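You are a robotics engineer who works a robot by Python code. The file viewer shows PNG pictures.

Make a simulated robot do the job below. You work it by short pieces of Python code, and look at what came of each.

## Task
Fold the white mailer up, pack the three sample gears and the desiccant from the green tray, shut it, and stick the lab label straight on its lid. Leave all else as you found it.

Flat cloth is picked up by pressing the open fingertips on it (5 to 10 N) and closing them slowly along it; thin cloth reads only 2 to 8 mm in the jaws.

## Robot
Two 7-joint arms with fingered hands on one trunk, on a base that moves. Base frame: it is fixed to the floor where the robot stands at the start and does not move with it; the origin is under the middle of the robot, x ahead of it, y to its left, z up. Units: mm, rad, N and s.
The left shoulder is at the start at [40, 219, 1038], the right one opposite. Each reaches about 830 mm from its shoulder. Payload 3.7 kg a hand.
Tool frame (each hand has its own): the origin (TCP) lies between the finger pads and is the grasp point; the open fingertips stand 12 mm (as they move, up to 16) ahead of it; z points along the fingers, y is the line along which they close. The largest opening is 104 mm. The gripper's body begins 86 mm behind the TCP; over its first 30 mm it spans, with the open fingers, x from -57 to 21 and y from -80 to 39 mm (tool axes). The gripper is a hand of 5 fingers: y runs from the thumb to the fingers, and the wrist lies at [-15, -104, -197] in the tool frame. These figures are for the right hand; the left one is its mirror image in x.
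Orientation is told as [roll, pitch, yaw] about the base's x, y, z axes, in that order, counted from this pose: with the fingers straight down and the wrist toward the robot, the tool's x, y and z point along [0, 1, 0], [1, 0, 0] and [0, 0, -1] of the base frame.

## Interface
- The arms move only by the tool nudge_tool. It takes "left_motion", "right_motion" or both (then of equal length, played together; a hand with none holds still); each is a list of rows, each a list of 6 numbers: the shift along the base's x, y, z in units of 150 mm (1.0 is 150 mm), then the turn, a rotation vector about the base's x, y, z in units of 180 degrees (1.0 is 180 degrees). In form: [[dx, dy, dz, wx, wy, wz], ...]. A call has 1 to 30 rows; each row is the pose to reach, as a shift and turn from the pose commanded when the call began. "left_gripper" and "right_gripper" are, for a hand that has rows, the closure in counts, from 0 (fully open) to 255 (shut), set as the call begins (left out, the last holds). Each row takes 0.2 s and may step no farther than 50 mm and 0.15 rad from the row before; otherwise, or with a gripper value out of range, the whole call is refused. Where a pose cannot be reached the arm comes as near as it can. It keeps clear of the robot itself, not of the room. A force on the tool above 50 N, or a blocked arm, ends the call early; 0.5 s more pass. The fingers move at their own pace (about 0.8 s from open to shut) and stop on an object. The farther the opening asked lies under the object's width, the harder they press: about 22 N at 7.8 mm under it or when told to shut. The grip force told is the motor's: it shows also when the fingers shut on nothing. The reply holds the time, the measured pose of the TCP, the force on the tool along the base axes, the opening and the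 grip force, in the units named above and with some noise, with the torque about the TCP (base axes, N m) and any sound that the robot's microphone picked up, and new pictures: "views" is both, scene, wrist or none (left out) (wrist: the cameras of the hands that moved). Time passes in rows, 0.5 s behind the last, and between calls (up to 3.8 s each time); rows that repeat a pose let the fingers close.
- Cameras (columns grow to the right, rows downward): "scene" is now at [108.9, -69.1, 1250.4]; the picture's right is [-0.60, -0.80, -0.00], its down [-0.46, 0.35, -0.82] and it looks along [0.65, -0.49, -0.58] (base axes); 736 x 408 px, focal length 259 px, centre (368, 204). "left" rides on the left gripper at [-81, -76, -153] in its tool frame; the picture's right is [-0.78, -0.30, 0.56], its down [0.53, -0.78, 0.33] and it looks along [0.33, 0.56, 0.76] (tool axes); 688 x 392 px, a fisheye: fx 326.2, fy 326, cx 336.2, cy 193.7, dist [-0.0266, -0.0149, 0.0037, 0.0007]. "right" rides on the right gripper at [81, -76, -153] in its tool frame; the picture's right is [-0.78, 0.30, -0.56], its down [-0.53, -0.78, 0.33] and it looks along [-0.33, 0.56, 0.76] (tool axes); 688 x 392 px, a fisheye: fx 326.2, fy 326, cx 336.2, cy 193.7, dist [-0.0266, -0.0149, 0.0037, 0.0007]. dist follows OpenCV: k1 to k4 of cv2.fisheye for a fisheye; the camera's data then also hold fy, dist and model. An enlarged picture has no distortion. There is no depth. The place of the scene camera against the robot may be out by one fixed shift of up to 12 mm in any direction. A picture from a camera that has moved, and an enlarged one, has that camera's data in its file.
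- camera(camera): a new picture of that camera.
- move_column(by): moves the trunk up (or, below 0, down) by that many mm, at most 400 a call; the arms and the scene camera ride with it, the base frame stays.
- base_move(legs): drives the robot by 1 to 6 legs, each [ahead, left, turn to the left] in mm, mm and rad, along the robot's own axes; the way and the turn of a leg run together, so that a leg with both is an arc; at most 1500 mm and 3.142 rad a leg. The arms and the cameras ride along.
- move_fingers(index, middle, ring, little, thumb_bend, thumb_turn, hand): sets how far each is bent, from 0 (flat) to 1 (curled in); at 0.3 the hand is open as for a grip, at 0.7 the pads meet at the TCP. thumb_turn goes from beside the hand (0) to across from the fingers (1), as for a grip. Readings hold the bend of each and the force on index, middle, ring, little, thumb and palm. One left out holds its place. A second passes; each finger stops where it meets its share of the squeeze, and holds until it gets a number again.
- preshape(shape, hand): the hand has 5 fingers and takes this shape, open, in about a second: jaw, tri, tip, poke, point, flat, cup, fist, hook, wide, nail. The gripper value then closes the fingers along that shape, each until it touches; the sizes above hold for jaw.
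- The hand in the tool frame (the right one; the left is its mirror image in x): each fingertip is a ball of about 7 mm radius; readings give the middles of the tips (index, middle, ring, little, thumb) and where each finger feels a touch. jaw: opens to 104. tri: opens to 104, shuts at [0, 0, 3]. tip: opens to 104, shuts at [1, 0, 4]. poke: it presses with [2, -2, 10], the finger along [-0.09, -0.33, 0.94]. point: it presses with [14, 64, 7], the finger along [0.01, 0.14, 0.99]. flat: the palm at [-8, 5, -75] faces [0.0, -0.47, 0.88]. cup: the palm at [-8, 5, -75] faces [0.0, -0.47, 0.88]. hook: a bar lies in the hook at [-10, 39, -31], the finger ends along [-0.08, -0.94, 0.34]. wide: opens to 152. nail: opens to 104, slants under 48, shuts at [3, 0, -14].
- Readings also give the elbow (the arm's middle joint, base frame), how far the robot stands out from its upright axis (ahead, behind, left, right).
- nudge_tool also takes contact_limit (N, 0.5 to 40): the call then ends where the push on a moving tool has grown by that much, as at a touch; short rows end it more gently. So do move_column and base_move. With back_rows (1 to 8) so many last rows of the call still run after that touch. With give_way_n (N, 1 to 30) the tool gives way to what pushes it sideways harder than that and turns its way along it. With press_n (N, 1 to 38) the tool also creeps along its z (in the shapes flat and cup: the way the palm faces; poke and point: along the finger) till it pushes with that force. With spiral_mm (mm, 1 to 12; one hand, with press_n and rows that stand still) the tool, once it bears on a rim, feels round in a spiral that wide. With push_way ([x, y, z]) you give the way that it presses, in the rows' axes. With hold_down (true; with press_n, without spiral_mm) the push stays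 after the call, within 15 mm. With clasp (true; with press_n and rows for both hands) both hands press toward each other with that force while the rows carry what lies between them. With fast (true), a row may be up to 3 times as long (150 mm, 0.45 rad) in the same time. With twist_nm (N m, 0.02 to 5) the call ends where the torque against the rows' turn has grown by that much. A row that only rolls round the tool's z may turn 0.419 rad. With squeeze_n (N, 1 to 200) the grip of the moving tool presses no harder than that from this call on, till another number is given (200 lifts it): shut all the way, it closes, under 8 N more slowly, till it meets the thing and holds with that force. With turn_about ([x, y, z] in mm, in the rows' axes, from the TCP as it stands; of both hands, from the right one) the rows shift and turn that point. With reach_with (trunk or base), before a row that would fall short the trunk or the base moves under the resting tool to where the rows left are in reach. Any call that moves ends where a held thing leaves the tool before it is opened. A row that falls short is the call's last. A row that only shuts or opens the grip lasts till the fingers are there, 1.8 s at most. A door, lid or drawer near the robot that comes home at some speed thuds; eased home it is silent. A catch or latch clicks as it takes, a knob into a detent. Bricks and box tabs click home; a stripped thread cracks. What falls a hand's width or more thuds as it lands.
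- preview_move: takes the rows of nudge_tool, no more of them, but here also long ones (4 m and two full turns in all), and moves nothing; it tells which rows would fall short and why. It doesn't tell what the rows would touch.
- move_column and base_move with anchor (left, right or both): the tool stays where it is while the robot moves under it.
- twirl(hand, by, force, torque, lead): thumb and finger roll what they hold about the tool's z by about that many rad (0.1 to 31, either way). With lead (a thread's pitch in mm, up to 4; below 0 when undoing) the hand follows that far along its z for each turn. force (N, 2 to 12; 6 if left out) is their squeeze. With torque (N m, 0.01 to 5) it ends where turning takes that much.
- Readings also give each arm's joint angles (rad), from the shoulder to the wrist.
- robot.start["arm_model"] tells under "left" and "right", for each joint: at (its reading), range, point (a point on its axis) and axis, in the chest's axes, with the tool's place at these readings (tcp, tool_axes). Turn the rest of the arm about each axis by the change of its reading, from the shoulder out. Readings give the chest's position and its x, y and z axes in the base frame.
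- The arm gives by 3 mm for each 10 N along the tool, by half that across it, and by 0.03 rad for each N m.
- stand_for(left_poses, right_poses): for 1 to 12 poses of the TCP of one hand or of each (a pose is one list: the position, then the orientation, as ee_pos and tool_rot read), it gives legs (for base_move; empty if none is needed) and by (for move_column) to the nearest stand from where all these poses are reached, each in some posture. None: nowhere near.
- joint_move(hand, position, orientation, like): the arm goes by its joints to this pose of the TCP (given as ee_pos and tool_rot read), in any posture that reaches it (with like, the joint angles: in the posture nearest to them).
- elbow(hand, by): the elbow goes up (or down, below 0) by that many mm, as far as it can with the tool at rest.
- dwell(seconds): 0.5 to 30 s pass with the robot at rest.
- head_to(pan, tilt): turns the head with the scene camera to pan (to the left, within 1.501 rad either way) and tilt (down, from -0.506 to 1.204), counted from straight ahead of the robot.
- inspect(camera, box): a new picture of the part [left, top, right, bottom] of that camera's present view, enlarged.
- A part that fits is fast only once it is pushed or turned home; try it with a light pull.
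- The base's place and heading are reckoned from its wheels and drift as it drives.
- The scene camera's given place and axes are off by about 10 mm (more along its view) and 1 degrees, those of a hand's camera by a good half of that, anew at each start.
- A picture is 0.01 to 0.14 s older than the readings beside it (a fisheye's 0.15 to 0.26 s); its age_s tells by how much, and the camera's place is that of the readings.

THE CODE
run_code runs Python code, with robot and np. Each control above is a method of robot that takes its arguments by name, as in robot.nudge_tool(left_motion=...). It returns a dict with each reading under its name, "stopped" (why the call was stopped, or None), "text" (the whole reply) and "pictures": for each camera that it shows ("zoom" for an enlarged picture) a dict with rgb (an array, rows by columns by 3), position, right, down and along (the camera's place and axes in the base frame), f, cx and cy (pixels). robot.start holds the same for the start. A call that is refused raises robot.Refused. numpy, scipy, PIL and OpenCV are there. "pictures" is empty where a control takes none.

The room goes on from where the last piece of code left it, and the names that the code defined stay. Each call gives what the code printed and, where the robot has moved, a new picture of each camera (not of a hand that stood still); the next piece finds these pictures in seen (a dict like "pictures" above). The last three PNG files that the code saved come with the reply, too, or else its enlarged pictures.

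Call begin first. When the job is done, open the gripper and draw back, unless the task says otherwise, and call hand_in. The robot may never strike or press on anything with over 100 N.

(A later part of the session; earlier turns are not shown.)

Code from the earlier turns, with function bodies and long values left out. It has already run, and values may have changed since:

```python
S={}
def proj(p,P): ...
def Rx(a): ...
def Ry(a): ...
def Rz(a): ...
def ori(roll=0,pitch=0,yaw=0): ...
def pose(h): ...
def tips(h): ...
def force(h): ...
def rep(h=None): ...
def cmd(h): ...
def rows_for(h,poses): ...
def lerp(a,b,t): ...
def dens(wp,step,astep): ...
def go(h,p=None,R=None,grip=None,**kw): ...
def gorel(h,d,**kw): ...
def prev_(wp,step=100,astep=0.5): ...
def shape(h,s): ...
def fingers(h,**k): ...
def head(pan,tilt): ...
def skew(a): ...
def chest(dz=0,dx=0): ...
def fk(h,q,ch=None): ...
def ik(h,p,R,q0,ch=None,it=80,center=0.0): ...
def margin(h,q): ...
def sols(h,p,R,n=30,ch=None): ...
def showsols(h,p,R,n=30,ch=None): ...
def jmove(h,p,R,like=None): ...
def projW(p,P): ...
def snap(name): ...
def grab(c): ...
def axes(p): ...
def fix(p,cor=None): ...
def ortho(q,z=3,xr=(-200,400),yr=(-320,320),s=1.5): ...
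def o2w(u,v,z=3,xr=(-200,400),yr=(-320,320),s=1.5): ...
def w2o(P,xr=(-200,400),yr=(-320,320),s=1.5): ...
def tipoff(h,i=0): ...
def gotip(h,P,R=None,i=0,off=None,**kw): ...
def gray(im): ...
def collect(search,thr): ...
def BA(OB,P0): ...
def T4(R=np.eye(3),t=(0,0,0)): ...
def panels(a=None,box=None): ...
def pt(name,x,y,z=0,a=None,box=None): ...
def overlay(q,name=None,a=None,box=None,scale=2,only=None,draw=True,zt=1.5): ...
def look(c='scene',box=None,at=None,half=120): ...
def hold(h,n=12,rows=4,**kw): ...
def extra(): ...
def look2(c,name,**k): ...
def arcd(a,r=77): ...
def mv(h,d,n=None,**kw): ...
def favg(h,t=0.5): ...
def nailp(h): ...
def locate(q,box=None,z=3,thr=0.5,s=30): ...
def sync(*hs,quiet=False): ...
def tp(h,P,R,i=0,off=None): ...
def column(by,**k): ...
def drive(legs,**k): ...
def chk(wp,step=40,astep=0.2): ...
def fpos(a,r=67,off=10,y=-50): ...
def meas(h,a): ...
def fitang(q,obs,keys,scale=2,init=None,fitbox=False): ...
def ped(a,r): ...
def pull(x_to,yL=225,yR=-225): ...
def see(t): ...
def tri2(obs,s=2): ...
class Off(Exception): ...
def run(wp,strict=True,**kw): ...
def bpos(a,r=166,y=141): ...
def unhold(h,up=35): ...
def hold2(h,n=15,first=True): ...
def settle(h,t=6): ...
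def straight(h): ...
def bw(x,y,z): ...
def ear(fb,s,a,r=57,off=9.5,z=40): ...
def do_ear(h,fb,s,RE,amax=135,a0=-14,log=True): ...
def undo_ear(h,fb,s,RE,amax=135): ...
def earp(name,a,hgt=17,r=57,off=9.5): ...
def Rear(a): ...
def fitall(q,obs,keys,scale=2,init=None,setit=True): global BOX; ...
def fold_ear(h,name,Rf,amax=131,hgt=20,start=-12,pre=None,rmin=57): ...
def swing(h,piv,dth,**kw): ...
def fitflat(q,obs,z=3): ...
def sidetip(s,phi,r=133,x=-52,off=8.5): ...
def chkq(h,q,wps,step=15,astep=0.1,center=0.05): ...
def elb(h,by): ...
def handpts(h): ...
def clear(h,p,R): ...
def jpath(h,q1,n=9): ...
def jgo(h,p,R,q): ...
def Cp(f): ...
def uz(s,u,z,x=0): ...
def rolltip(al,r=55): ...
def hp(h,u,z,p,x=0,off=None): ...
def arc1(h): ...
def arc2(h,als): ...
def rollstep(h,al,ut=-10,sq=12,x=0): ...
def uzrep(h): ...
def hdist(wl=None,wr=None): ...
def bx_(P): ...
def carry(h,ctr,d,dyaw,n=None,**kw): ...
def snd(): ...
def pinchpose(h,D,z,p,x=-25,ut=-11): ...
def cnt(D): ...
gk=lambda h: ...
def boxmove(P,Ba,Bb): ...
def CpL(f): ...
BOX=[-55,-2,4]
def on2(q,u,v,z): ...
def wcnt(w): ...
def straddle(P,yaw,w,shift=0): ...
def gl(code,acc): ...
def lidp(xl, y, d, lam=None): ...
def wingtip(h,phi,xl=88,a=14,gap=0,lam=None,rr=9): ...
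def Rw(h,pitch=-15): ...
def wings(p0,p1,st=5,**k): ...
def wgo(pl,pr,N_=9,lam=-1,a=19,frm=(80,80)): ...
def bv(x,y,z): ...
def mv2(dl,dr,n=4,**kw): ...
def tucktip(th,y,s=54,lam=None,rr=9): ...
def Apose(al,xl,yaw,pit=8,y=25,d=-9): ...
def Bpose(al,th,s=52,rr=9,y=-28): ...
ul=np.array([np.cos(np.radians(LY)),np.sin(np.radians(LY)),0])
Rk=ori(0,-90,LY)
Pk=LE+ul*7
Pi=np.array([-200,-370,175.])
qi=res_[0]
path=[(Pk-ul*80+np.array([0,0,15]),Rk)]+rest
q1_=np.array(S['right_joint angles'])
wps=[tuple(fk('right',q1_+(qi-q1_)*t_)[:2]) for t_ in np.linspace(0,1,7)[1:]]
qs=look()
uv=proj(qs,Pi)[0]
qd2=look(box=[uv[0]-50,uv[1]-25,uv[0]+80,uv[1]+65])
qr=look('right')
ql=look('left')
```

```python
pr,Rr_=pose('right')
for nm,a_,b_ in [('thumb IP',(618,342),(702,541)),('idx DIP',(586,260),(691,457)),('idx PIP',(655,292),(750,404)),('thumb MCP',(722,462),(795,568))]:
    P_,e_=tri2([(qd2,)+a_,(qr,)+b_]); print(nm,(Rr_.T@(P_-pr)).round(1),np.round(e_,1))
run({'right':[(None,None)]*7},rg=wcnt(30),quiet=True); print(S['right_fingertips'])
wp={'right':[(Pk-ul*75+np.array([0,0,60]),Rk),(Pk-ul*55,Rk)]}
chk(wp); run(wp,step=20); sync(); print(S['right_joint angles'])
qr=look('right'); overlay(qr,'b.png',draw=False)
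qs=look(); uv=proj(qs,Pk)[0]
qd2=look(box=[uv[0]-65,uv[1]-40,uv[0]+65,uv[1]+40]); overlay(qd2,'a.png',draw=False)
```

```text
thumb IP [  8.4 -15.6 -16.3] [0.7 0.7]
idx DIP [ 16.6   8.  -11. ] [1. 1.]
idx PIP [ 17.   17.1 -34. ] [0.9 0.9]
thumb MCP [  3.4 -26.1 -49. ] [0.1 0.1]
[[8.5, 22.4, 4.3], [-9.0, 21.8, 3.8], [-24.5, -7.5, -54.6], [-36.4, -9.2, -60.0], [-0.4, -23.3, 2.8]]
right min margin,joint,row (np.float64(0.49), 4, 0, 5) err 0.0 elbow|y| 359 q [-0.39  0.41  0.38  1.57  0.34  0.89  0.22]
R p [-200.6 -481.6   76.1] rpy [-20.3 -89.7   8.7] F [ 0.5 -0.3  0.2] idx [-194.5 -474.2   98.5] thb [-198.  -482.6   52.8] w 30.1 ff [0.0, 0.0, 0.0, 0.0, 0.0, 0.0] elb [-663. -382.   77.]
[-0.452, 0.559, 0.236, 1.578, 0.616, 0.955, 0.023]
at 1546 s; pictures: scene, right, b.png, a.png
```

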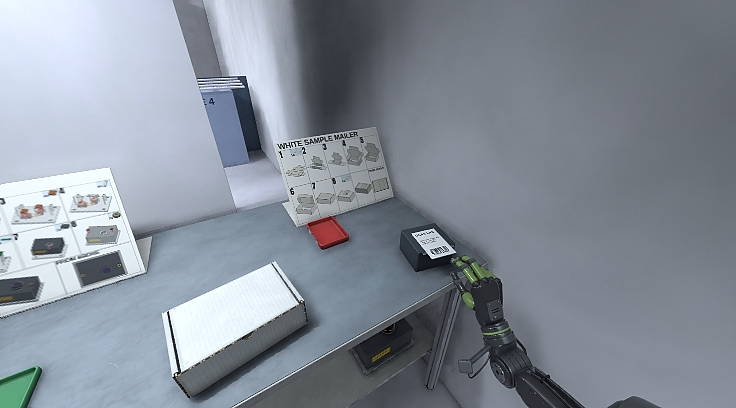

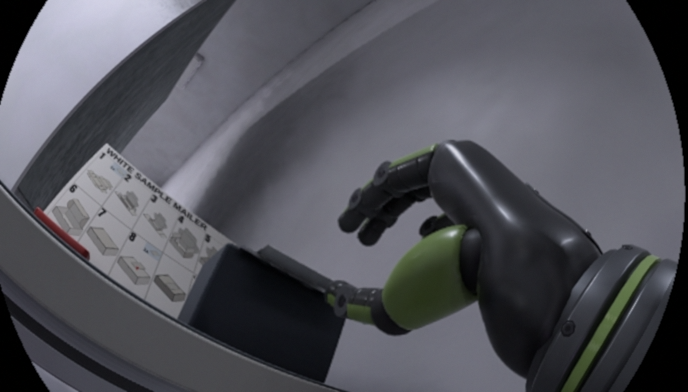

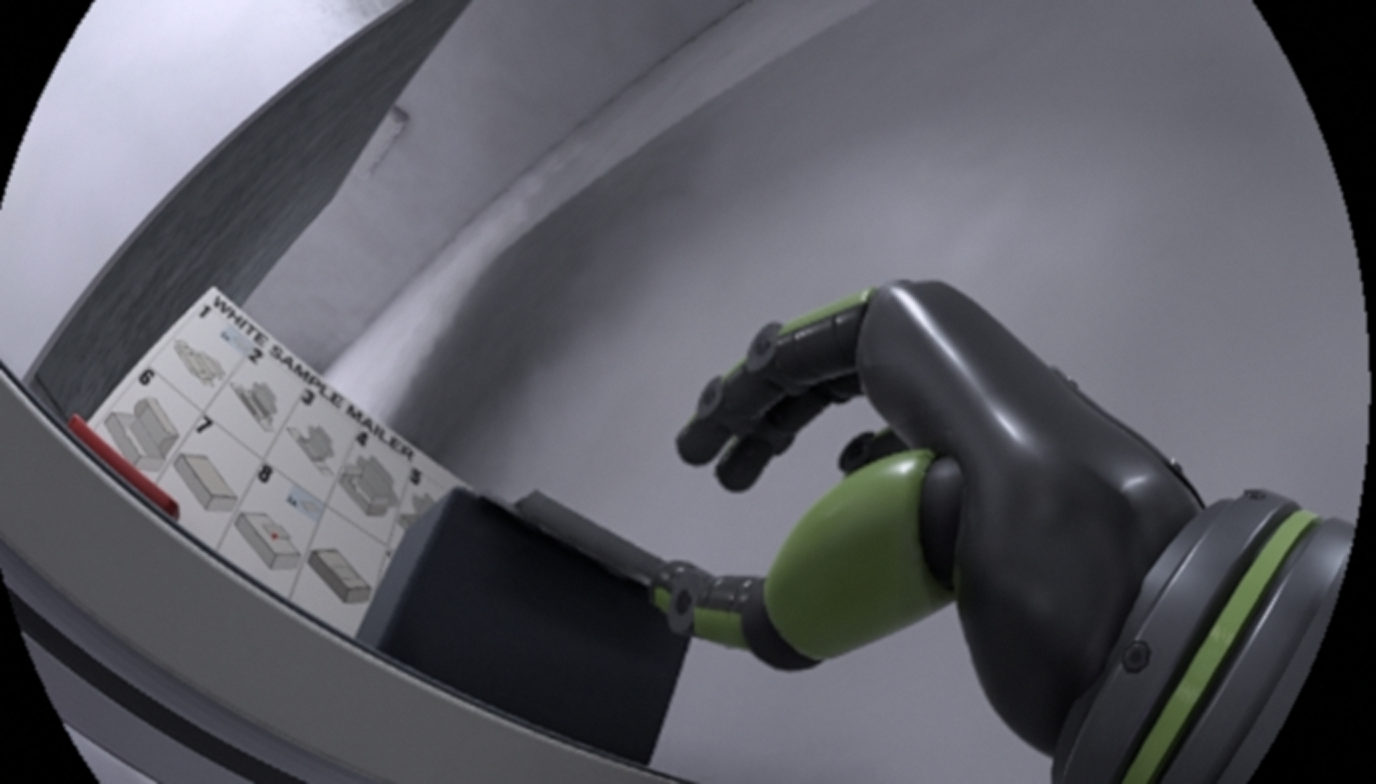

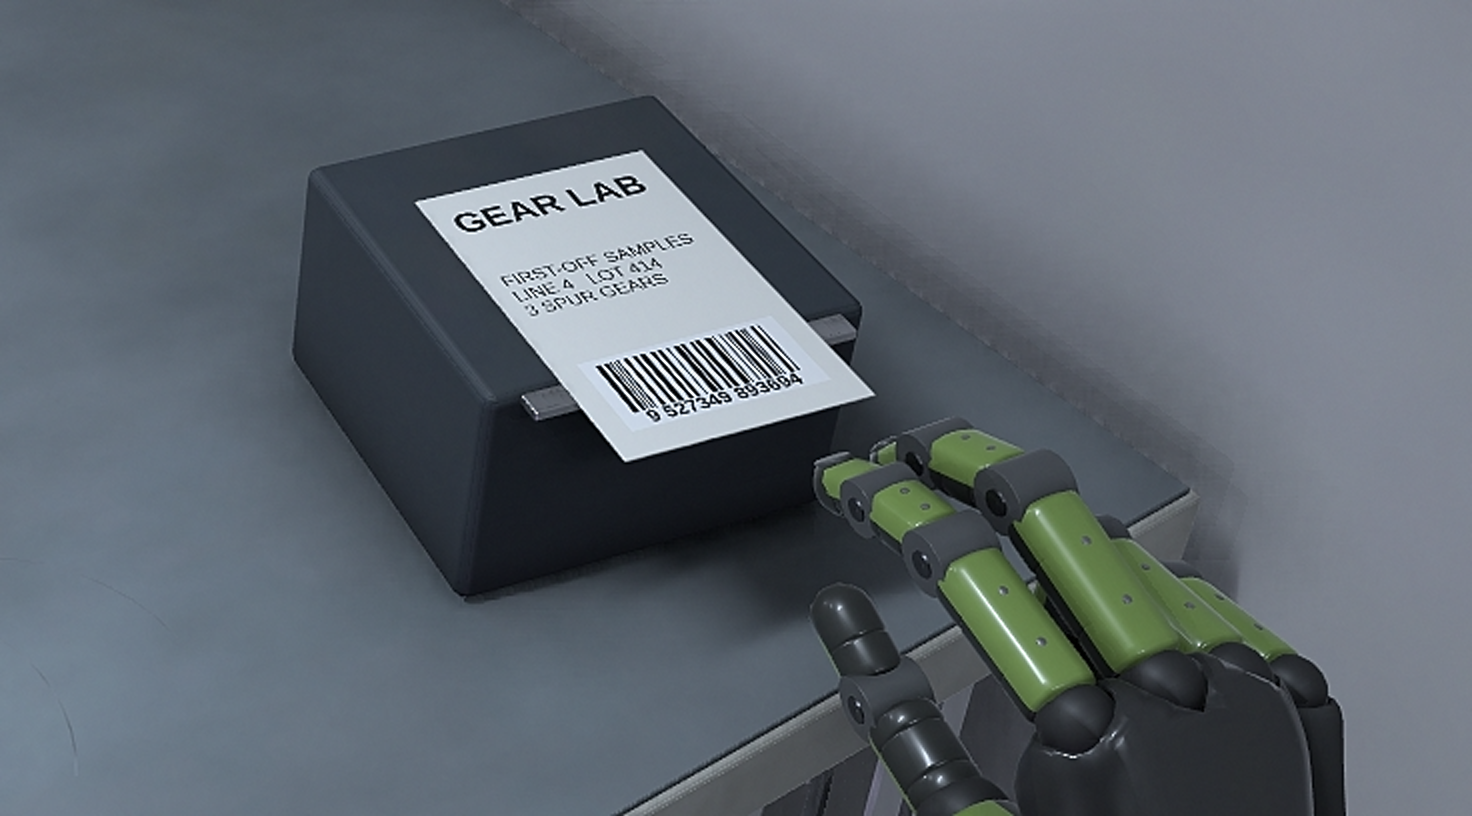

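```python
pr,Rr_=pose('right')
P_,e_=tri2([(qd2,625,462),(qr,538,490)]); print(P_.round(1),e_,(Rr_.T@(P_-pr)).round(1))
for nm,a_,b_ in [('idx tip',(832,487),(697,446))]:
    P2,e_=tri2([(qd2,)+a_,(qr,)+b_]); print(nm,(Rr_.T@(P2-pr)).round(1),np.round(e_,1),S['right_fingertips'][0])
run({'right':[(Pk,Rk)]},step=5,contact_limit=2.5); snd(); sync()
qr=look('right',box=[270,190,420,330]); overlay(qr,'b.png',draw=False)
qd2=look(box=[uv[0]-65,uv[1]-40,uv[0]+65,uv[1]+40]); overlay(qd2,'a.png',draw=False)
```

```text
[-147.1 -454.4   75.4] [0.2970643927073124, 0.29706439270729157] [37.6 -0.8 46.9]
idx tip [ 9.4 20.8  2.8] [1.5 1.5] [8.5, 22.4, 4.3]
R p [-148.4 -494.7   74.7] rpy [-18.7 -89.6   7. ] F [ 0.8 -0.1 -0.3] idx [-142.3 -487.2   97.1] thb [-145.9 -495.7   51.4] w 30.1 ff [0.0, 0.0, 0.1, 0.1, 0.0, 0.0] elb [-613. -393.   69.]
at 1550 s; pictures: scene, right, b.png, a.png
```

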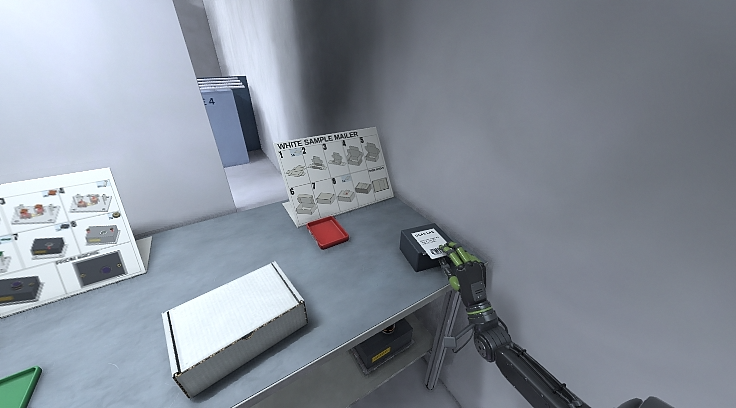

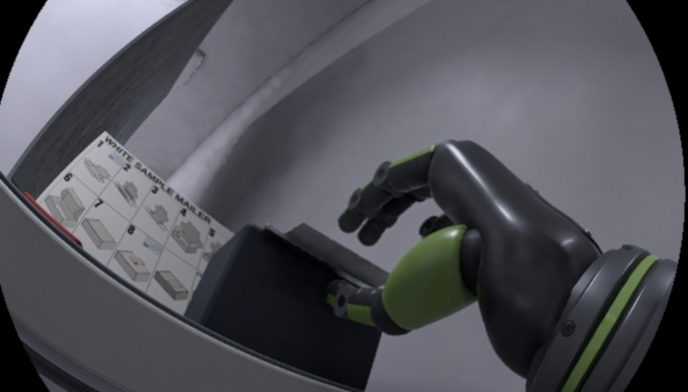

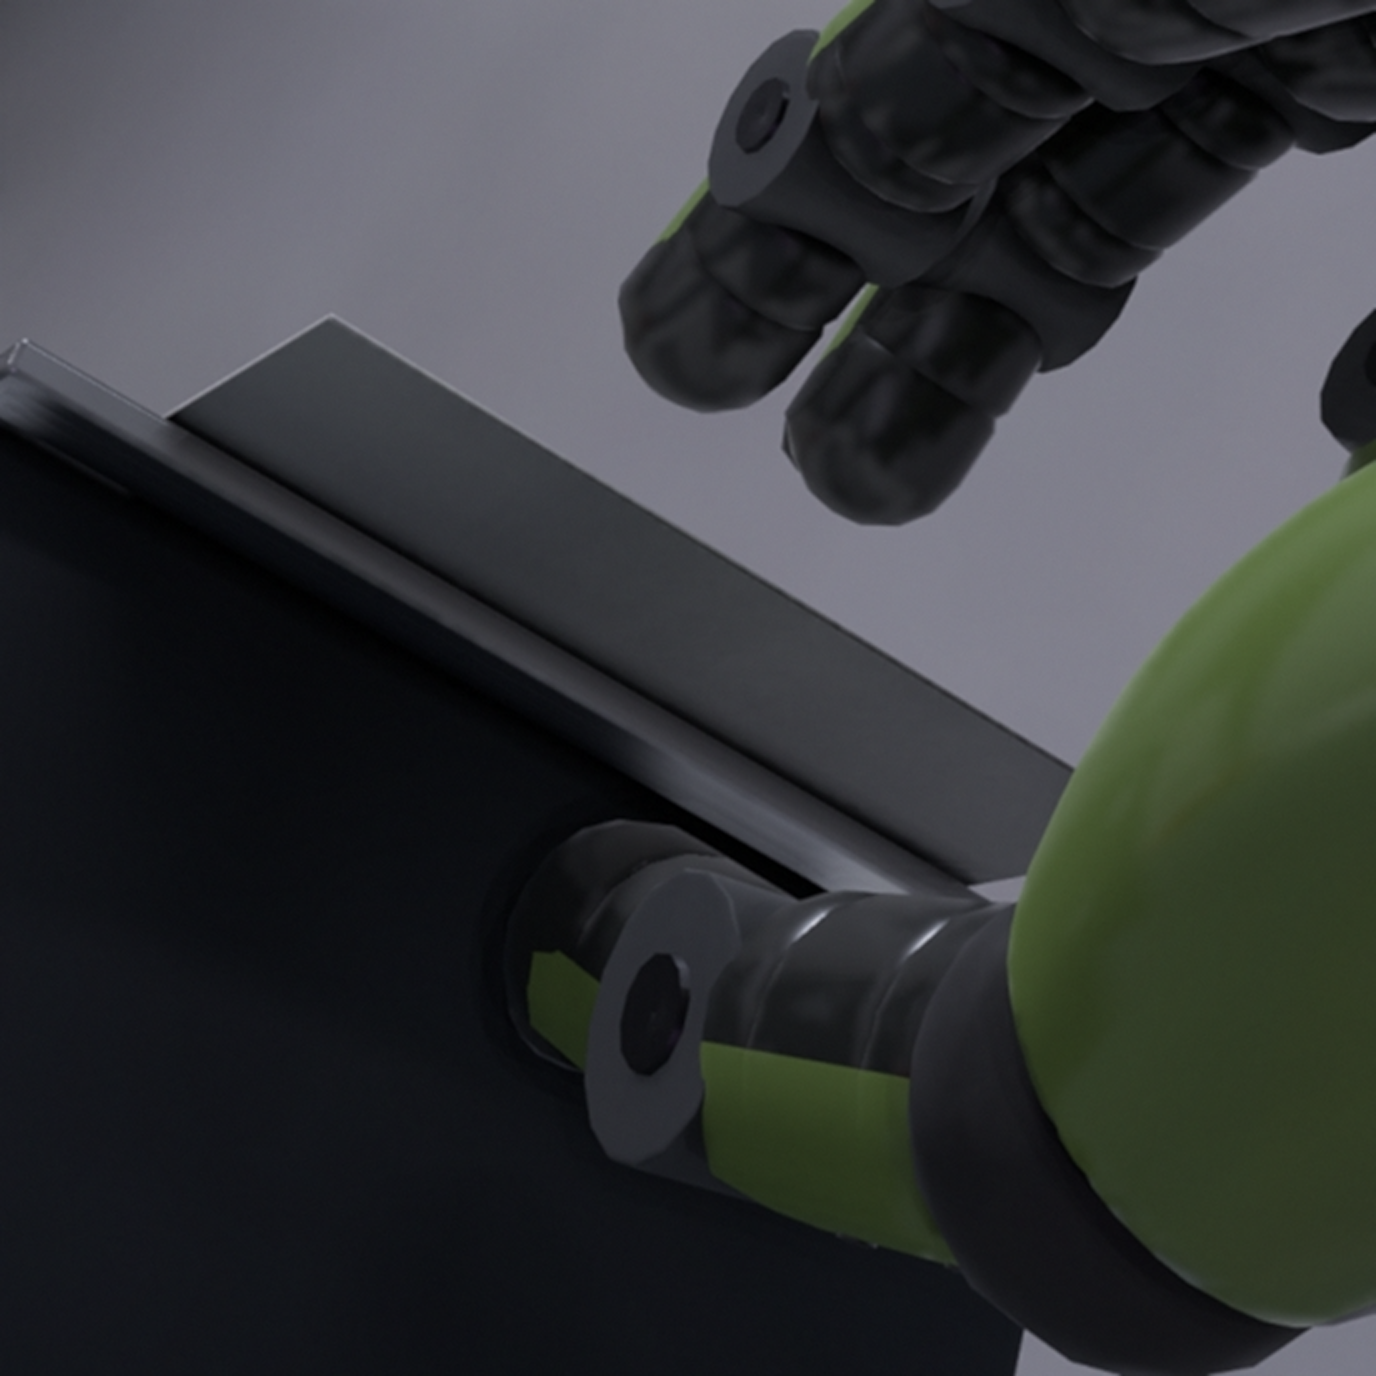

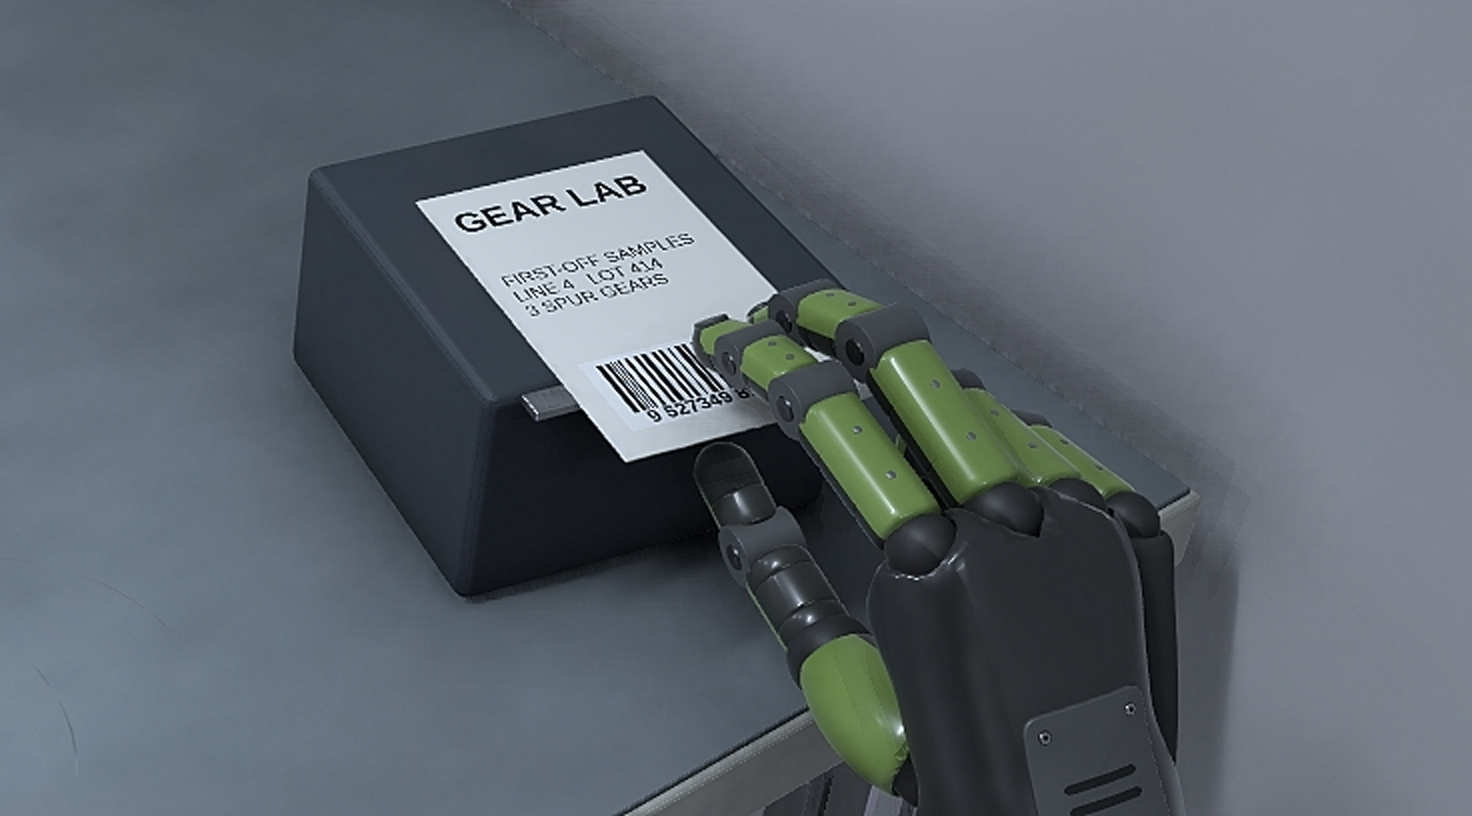

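```python
mv('right',ul*1.5+np.array([0,0,0.8]),n=2,quiet=True)
run({'right':[(None,None)]*4},rg=wcnt(8),squeeze_n=8,quiet=True); print(S['right_fingertips'],S['right_finger forces'])
run({'right':[(None,None)]*8},rg=255,squeeze_n=8); snd()
print(S['right_fingertips'],favg('right'))
qr=look('right',box=[270,190,420,330]); overlay(qr,'b.png',draw=False)
qd2=look(box=[uv[0]-65,uv[1]-40,uv[0]+65,uv[1]+40]); overlay(qd2,'a.png',draw=False)
```

```text
[[8.0, 9.9, 4.3], [-9.5, 10.1, 4.5], [-25.4, -6.9, -57.4], [-35.9, -7.5, -64.4], [-0.3, -11.4, 2.8]] [0.0, 0.0, 0.1, 0.0, 0.1, 0.1]
R p [-148.6 -494.1   77. ] rpy [-18.6 -89.8   7. ] F [-0.4 -0.5  0.4] idx [-142.9 -487.1   82.8] thb [-146.1 -495.    72. ] w 0.0 ff [4.2, 3.8, 0.0, 0.2, 7.8, 0.0] elb [-615. -389.   68.]
  >> right_touch: [[8.0, 1.3, 4.1], [-8.9, 0.9, 3.0], -, -, [0.2, 1.2, 3.4]]
[[8.0, 5.8, 4.2], [-8.9, 5.6, 4.1], [-24.8, -5.0, -65.5], [-36.9, -5.5, -69.7], [-0.4, -5.0, 2.7]] [-0.294  0.94   0.   ]
at 1555 s; pictures: scene, right, b.png, a.png
```

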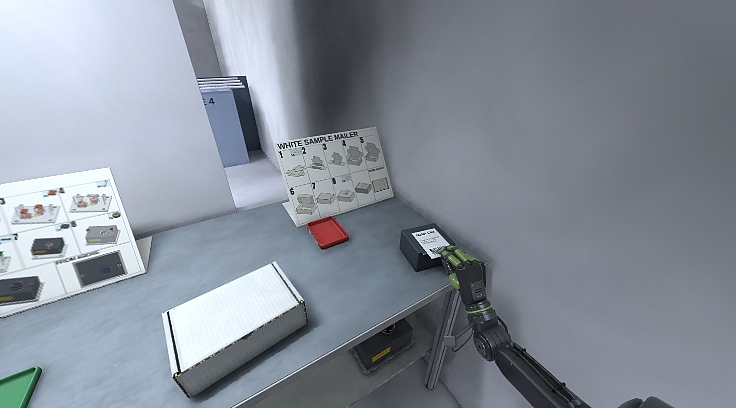

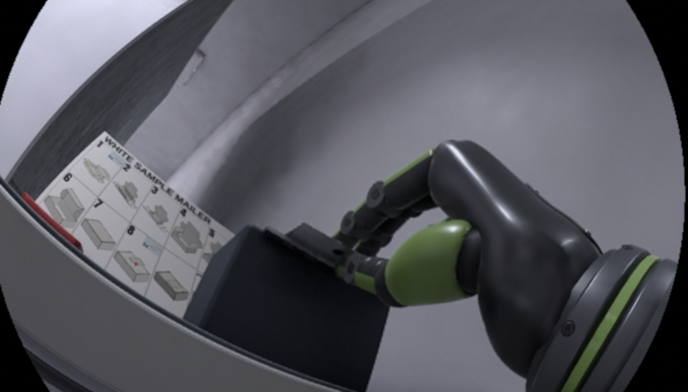

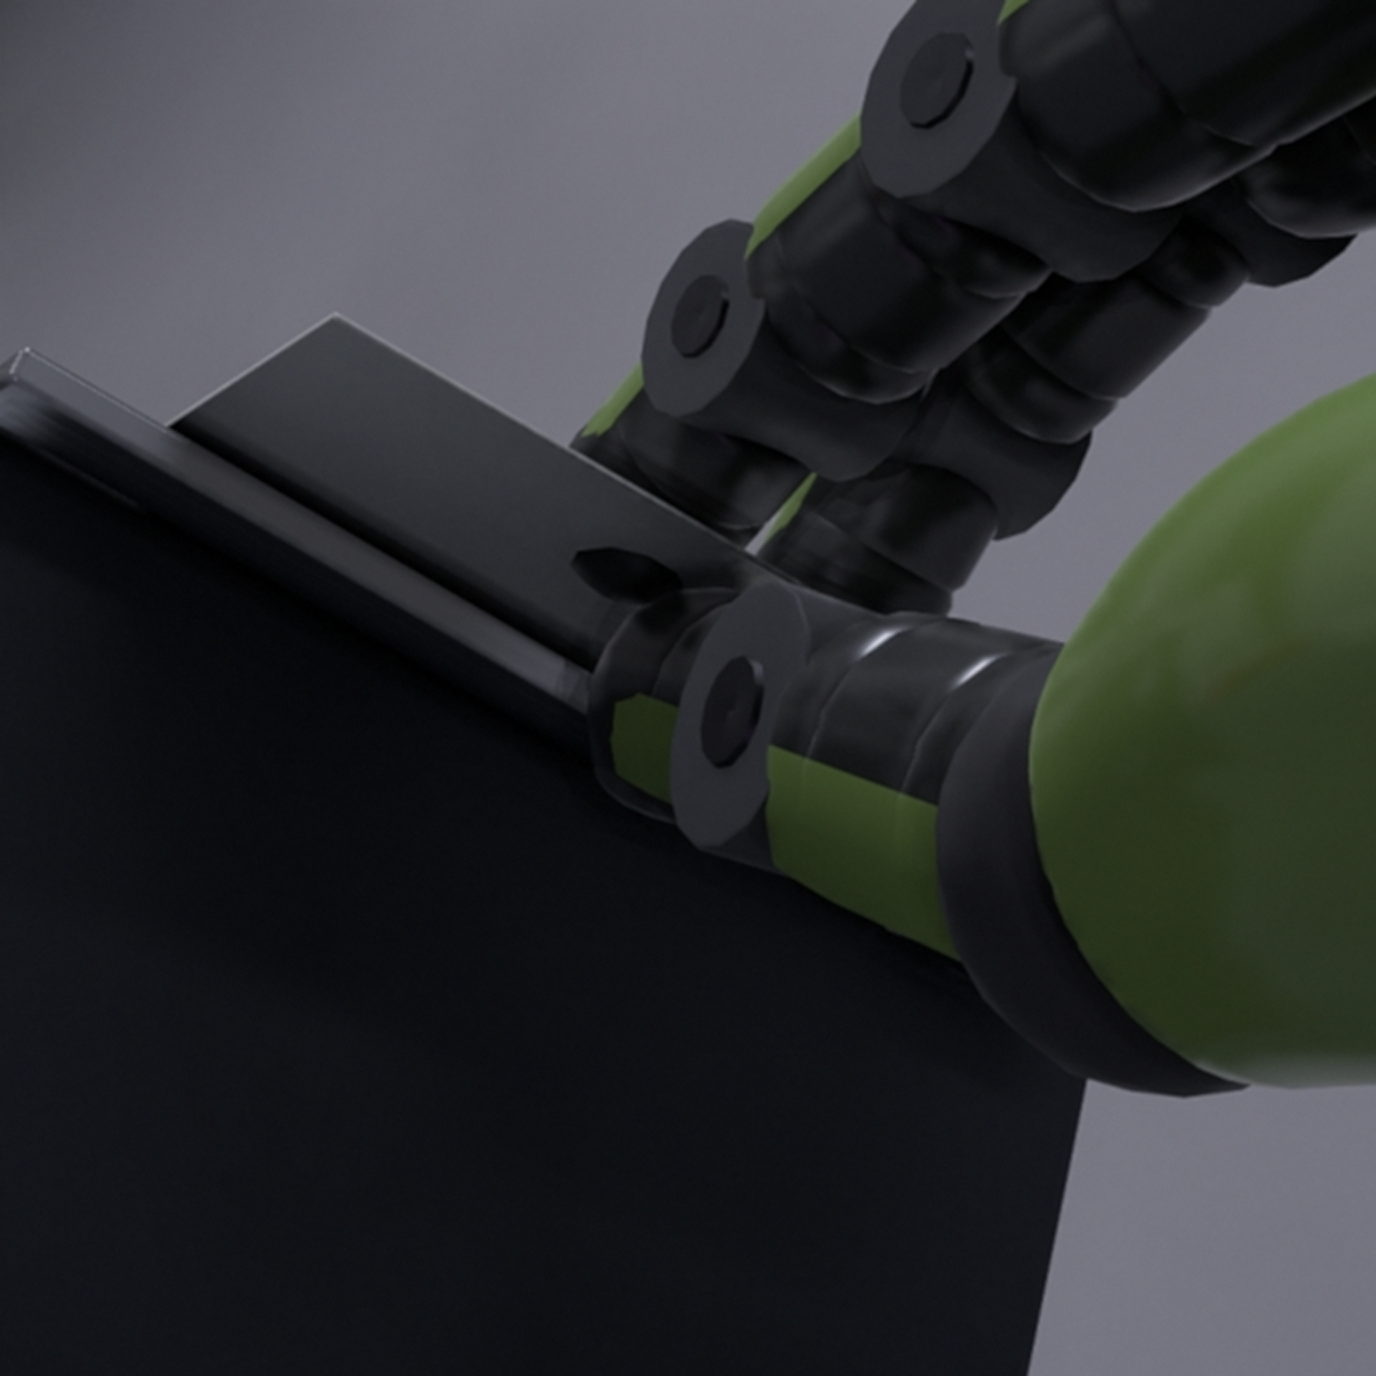

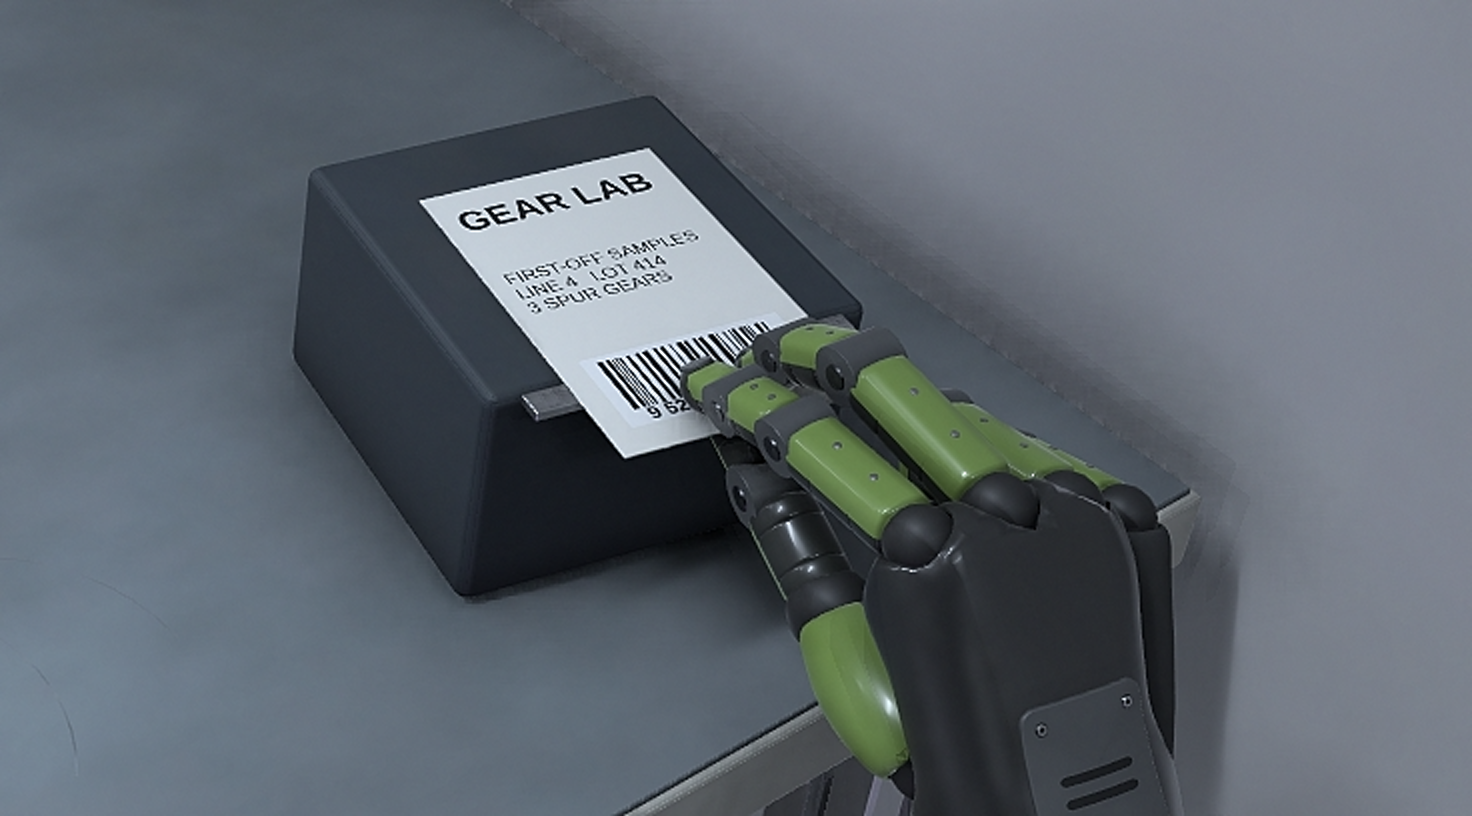

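```python
mv('right',np.array([0,0,6.])-ul*2,n=4); snd()
mv('right',np.array([0,0,34.])-ul*10,n=8); snd()
print(S['right_fingertips'])
qr=look('right'); overlay(qr,'b.png',draw=False)
qd2=look(box=[uv[0]-65,uv[1]-55,uv[0]+65,uv[1]+25]); overlay(qd2,'a.png',draw=False)
```

```text
R p [-149.  -494.2   83. ] rpy [-20.7 -89.7   9.1] F [ 1.   0.2 -0.8] idx [-143.2 -487.2   88.8] thb [-146.4 -495.2   78. ] w 0.0 ff [4.0, 3.7, 0.0, 0.0, 7.9, 0.0] elb [-614. -391.   68.]
  >> right_touch: [[7.9, 1.2, 4.0], [-8.9, 1.0, 3.3], -, -, [0.0, 1.2, 3.1]]
R p [-158.  -491.7  115.4] rpy [-13.5 -89.8   1.7] F [-0.2 -0.2  0.1] idx [-152.3 -484.7  121.2] thb [-155.5 -492.6  110.4] w 0.0 ff [3.8, 3.9, 0.0, 0.0, 7.6, 0.0] elb [-635. -394.   76.]
  >> right_touch: [[8.2, 1.2, 3.9], [-9.2, 1.3, 3.7], -, -, [0.3, 0.9, 3.0]]
[[8.0, 5.8, 4.2], [-8.9, 5.6, 4.1], [-24.7, -3.9, -65.9], [-37.1, -5.9, -71.5], [-0.4, -5.0, 2.7]]
at 1558 s; pictures: scene, right, b.png, a.png
```

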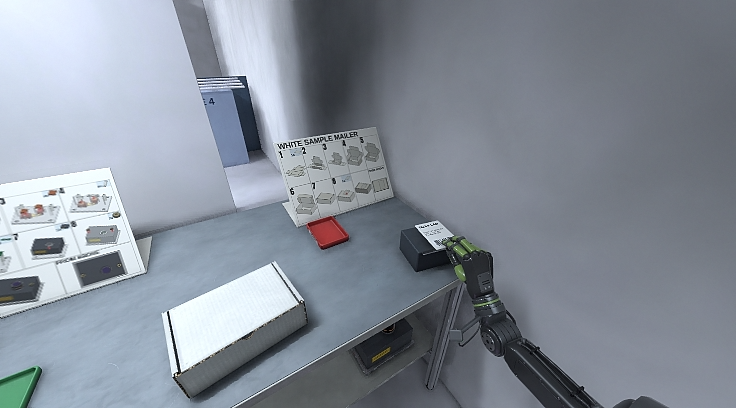

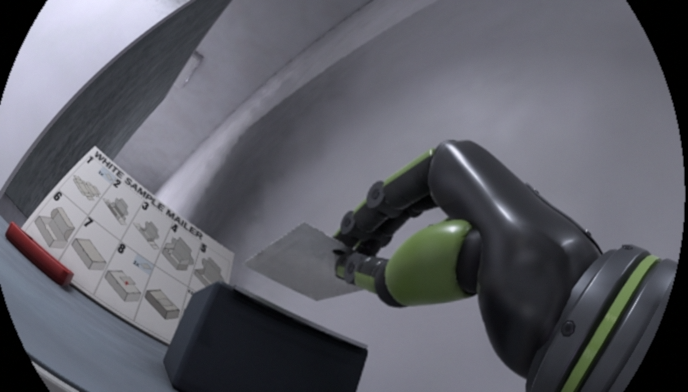

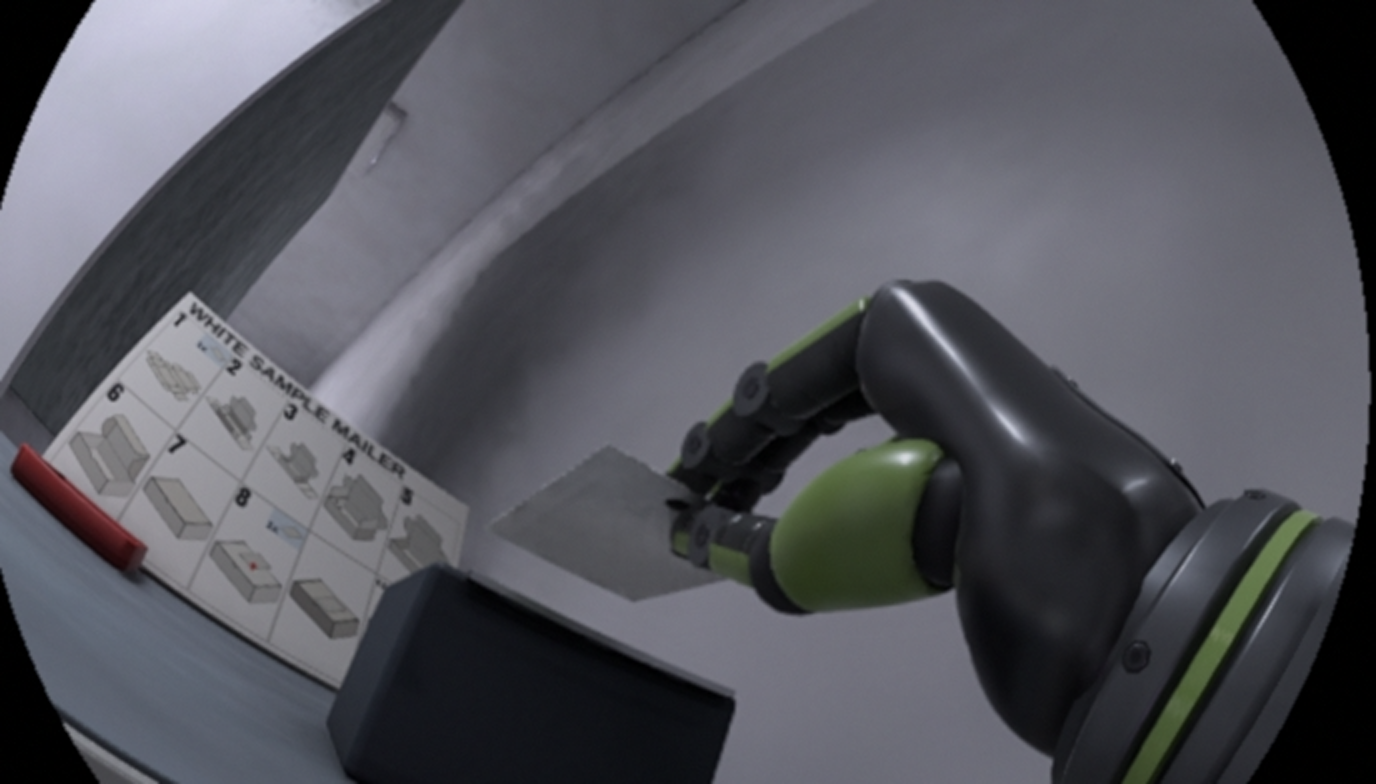

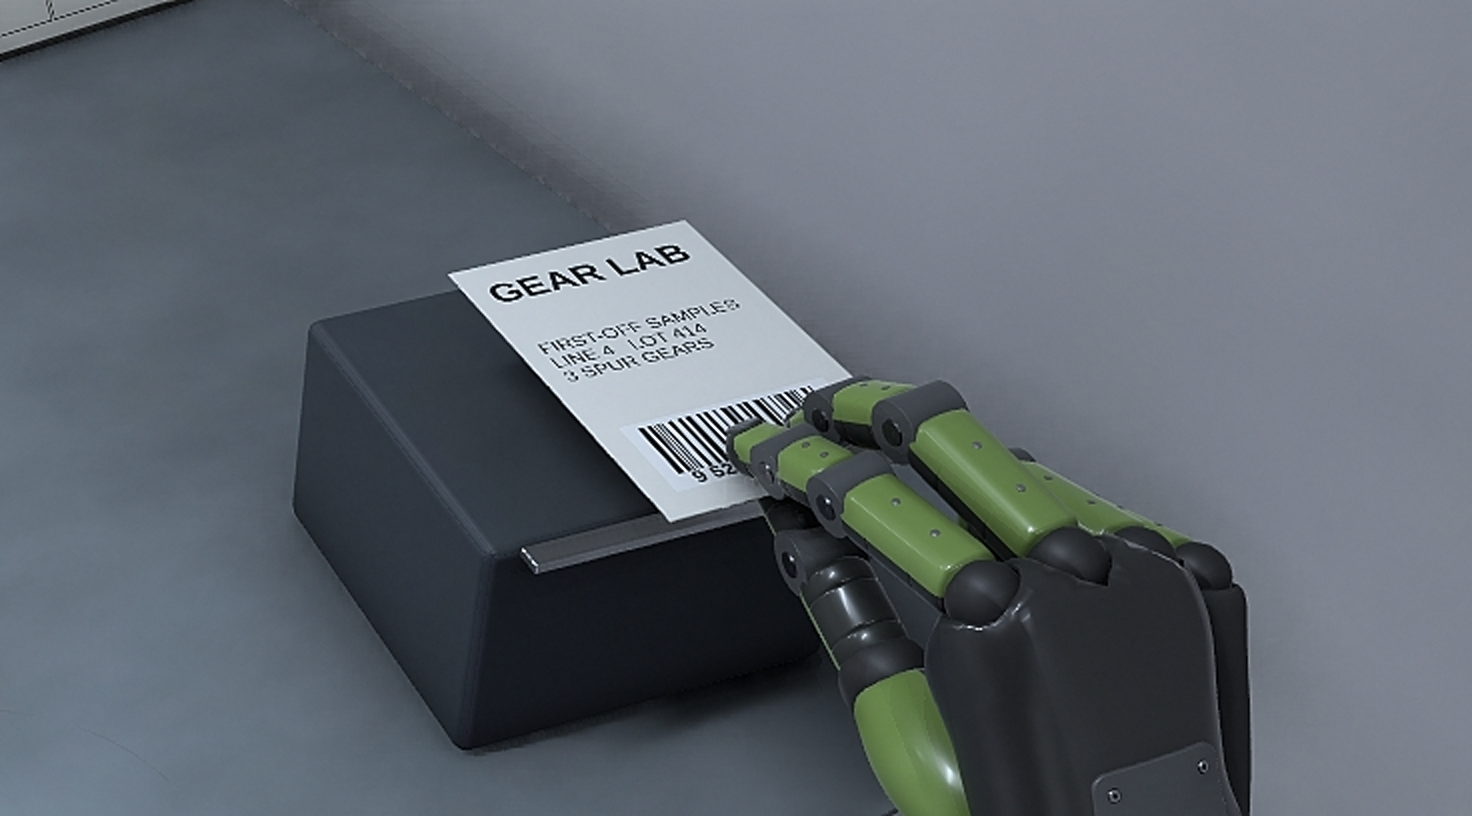

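```python
pr,Rr_=pose('right')
for nm,a_,b_ in [('FL',(447,273),(490,525)),('FR',(685,220),(634,601)),('NL',(669,522),(609,446))]:
    P_,e_=tri2([(qd2,)+a_,(qr,)+b_]); print(nm,(Rr_.T@(P_-pr)).round(1),np.round(e_,1))
head(0,0.8)
wp={'right':[(np.array([-175,-440,135.]),ori(0,-90,-8)),(np.array([-165,-280,145.]),ori(0,-88,0)),(bw(-100,-60,140),ori(0,-85,BOX[2])),(bw(-65,-20,135),ori(0,-83,BOX[2]))]}
chk(wp); print(prev_(wp)[:200])
run(wp,step=20,astep=0.06); snd(); print(S['right_joint angles'])
q=look(box=[300,150,440,260]); overlay(q,'a.png',draw=False)
qr=look('right'); overlay(qr,'b.png',draw=False)
ql=look('left'); overlay(ql,'c.png',draw=False)
```

```text
FL [ 36.7  -2.  105.6] [1.3 1.3]
FR [-38.8  -1.4 104.4] [0.3 0.3]
NL [39.2  0.1 -7.2] [0.1 0.1]
right min margin,joint,row (np.float64(0.44), 4, 8, 15) err 0.0 elbow|y| 383 q [-0.    0.09 -0.6   1.85  0.97  0.53 -1.07]
every row is in reach
right fingertips at the last pose, as now bent (base frame): [[508.0, 101.0, 960.0], [512.0, 84.0, 960.0], [448.0, 51.0, 959.0], [445.0, 38.0, 958.0], [508.0, 91.0, 949.0]]
R p [-100.3  -26.3  136.9] rpy [ -2.1 -82.7   9.6] F [-0.8  0.2 -0.2] idx [-96.2 -16.5 143.2] thb [-98.  -26.  131.6] w 0.0 ff [3.8, 3.8, 0.1, 0.0, 7.7, 0.0] elb [-574. -181.    9.]
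  >> right_touch: [[8.7, 1.4, 3.6], [-8.8, 0.9, 2.9], -, -, [-0.2, 1.5, 2.8]]
[-0.098, -0.073, -0.435, 1.862, 0.531, 0.368, -0.738]
at 1566 s; pictures: scene, right, a.png, b.png, c.png
```

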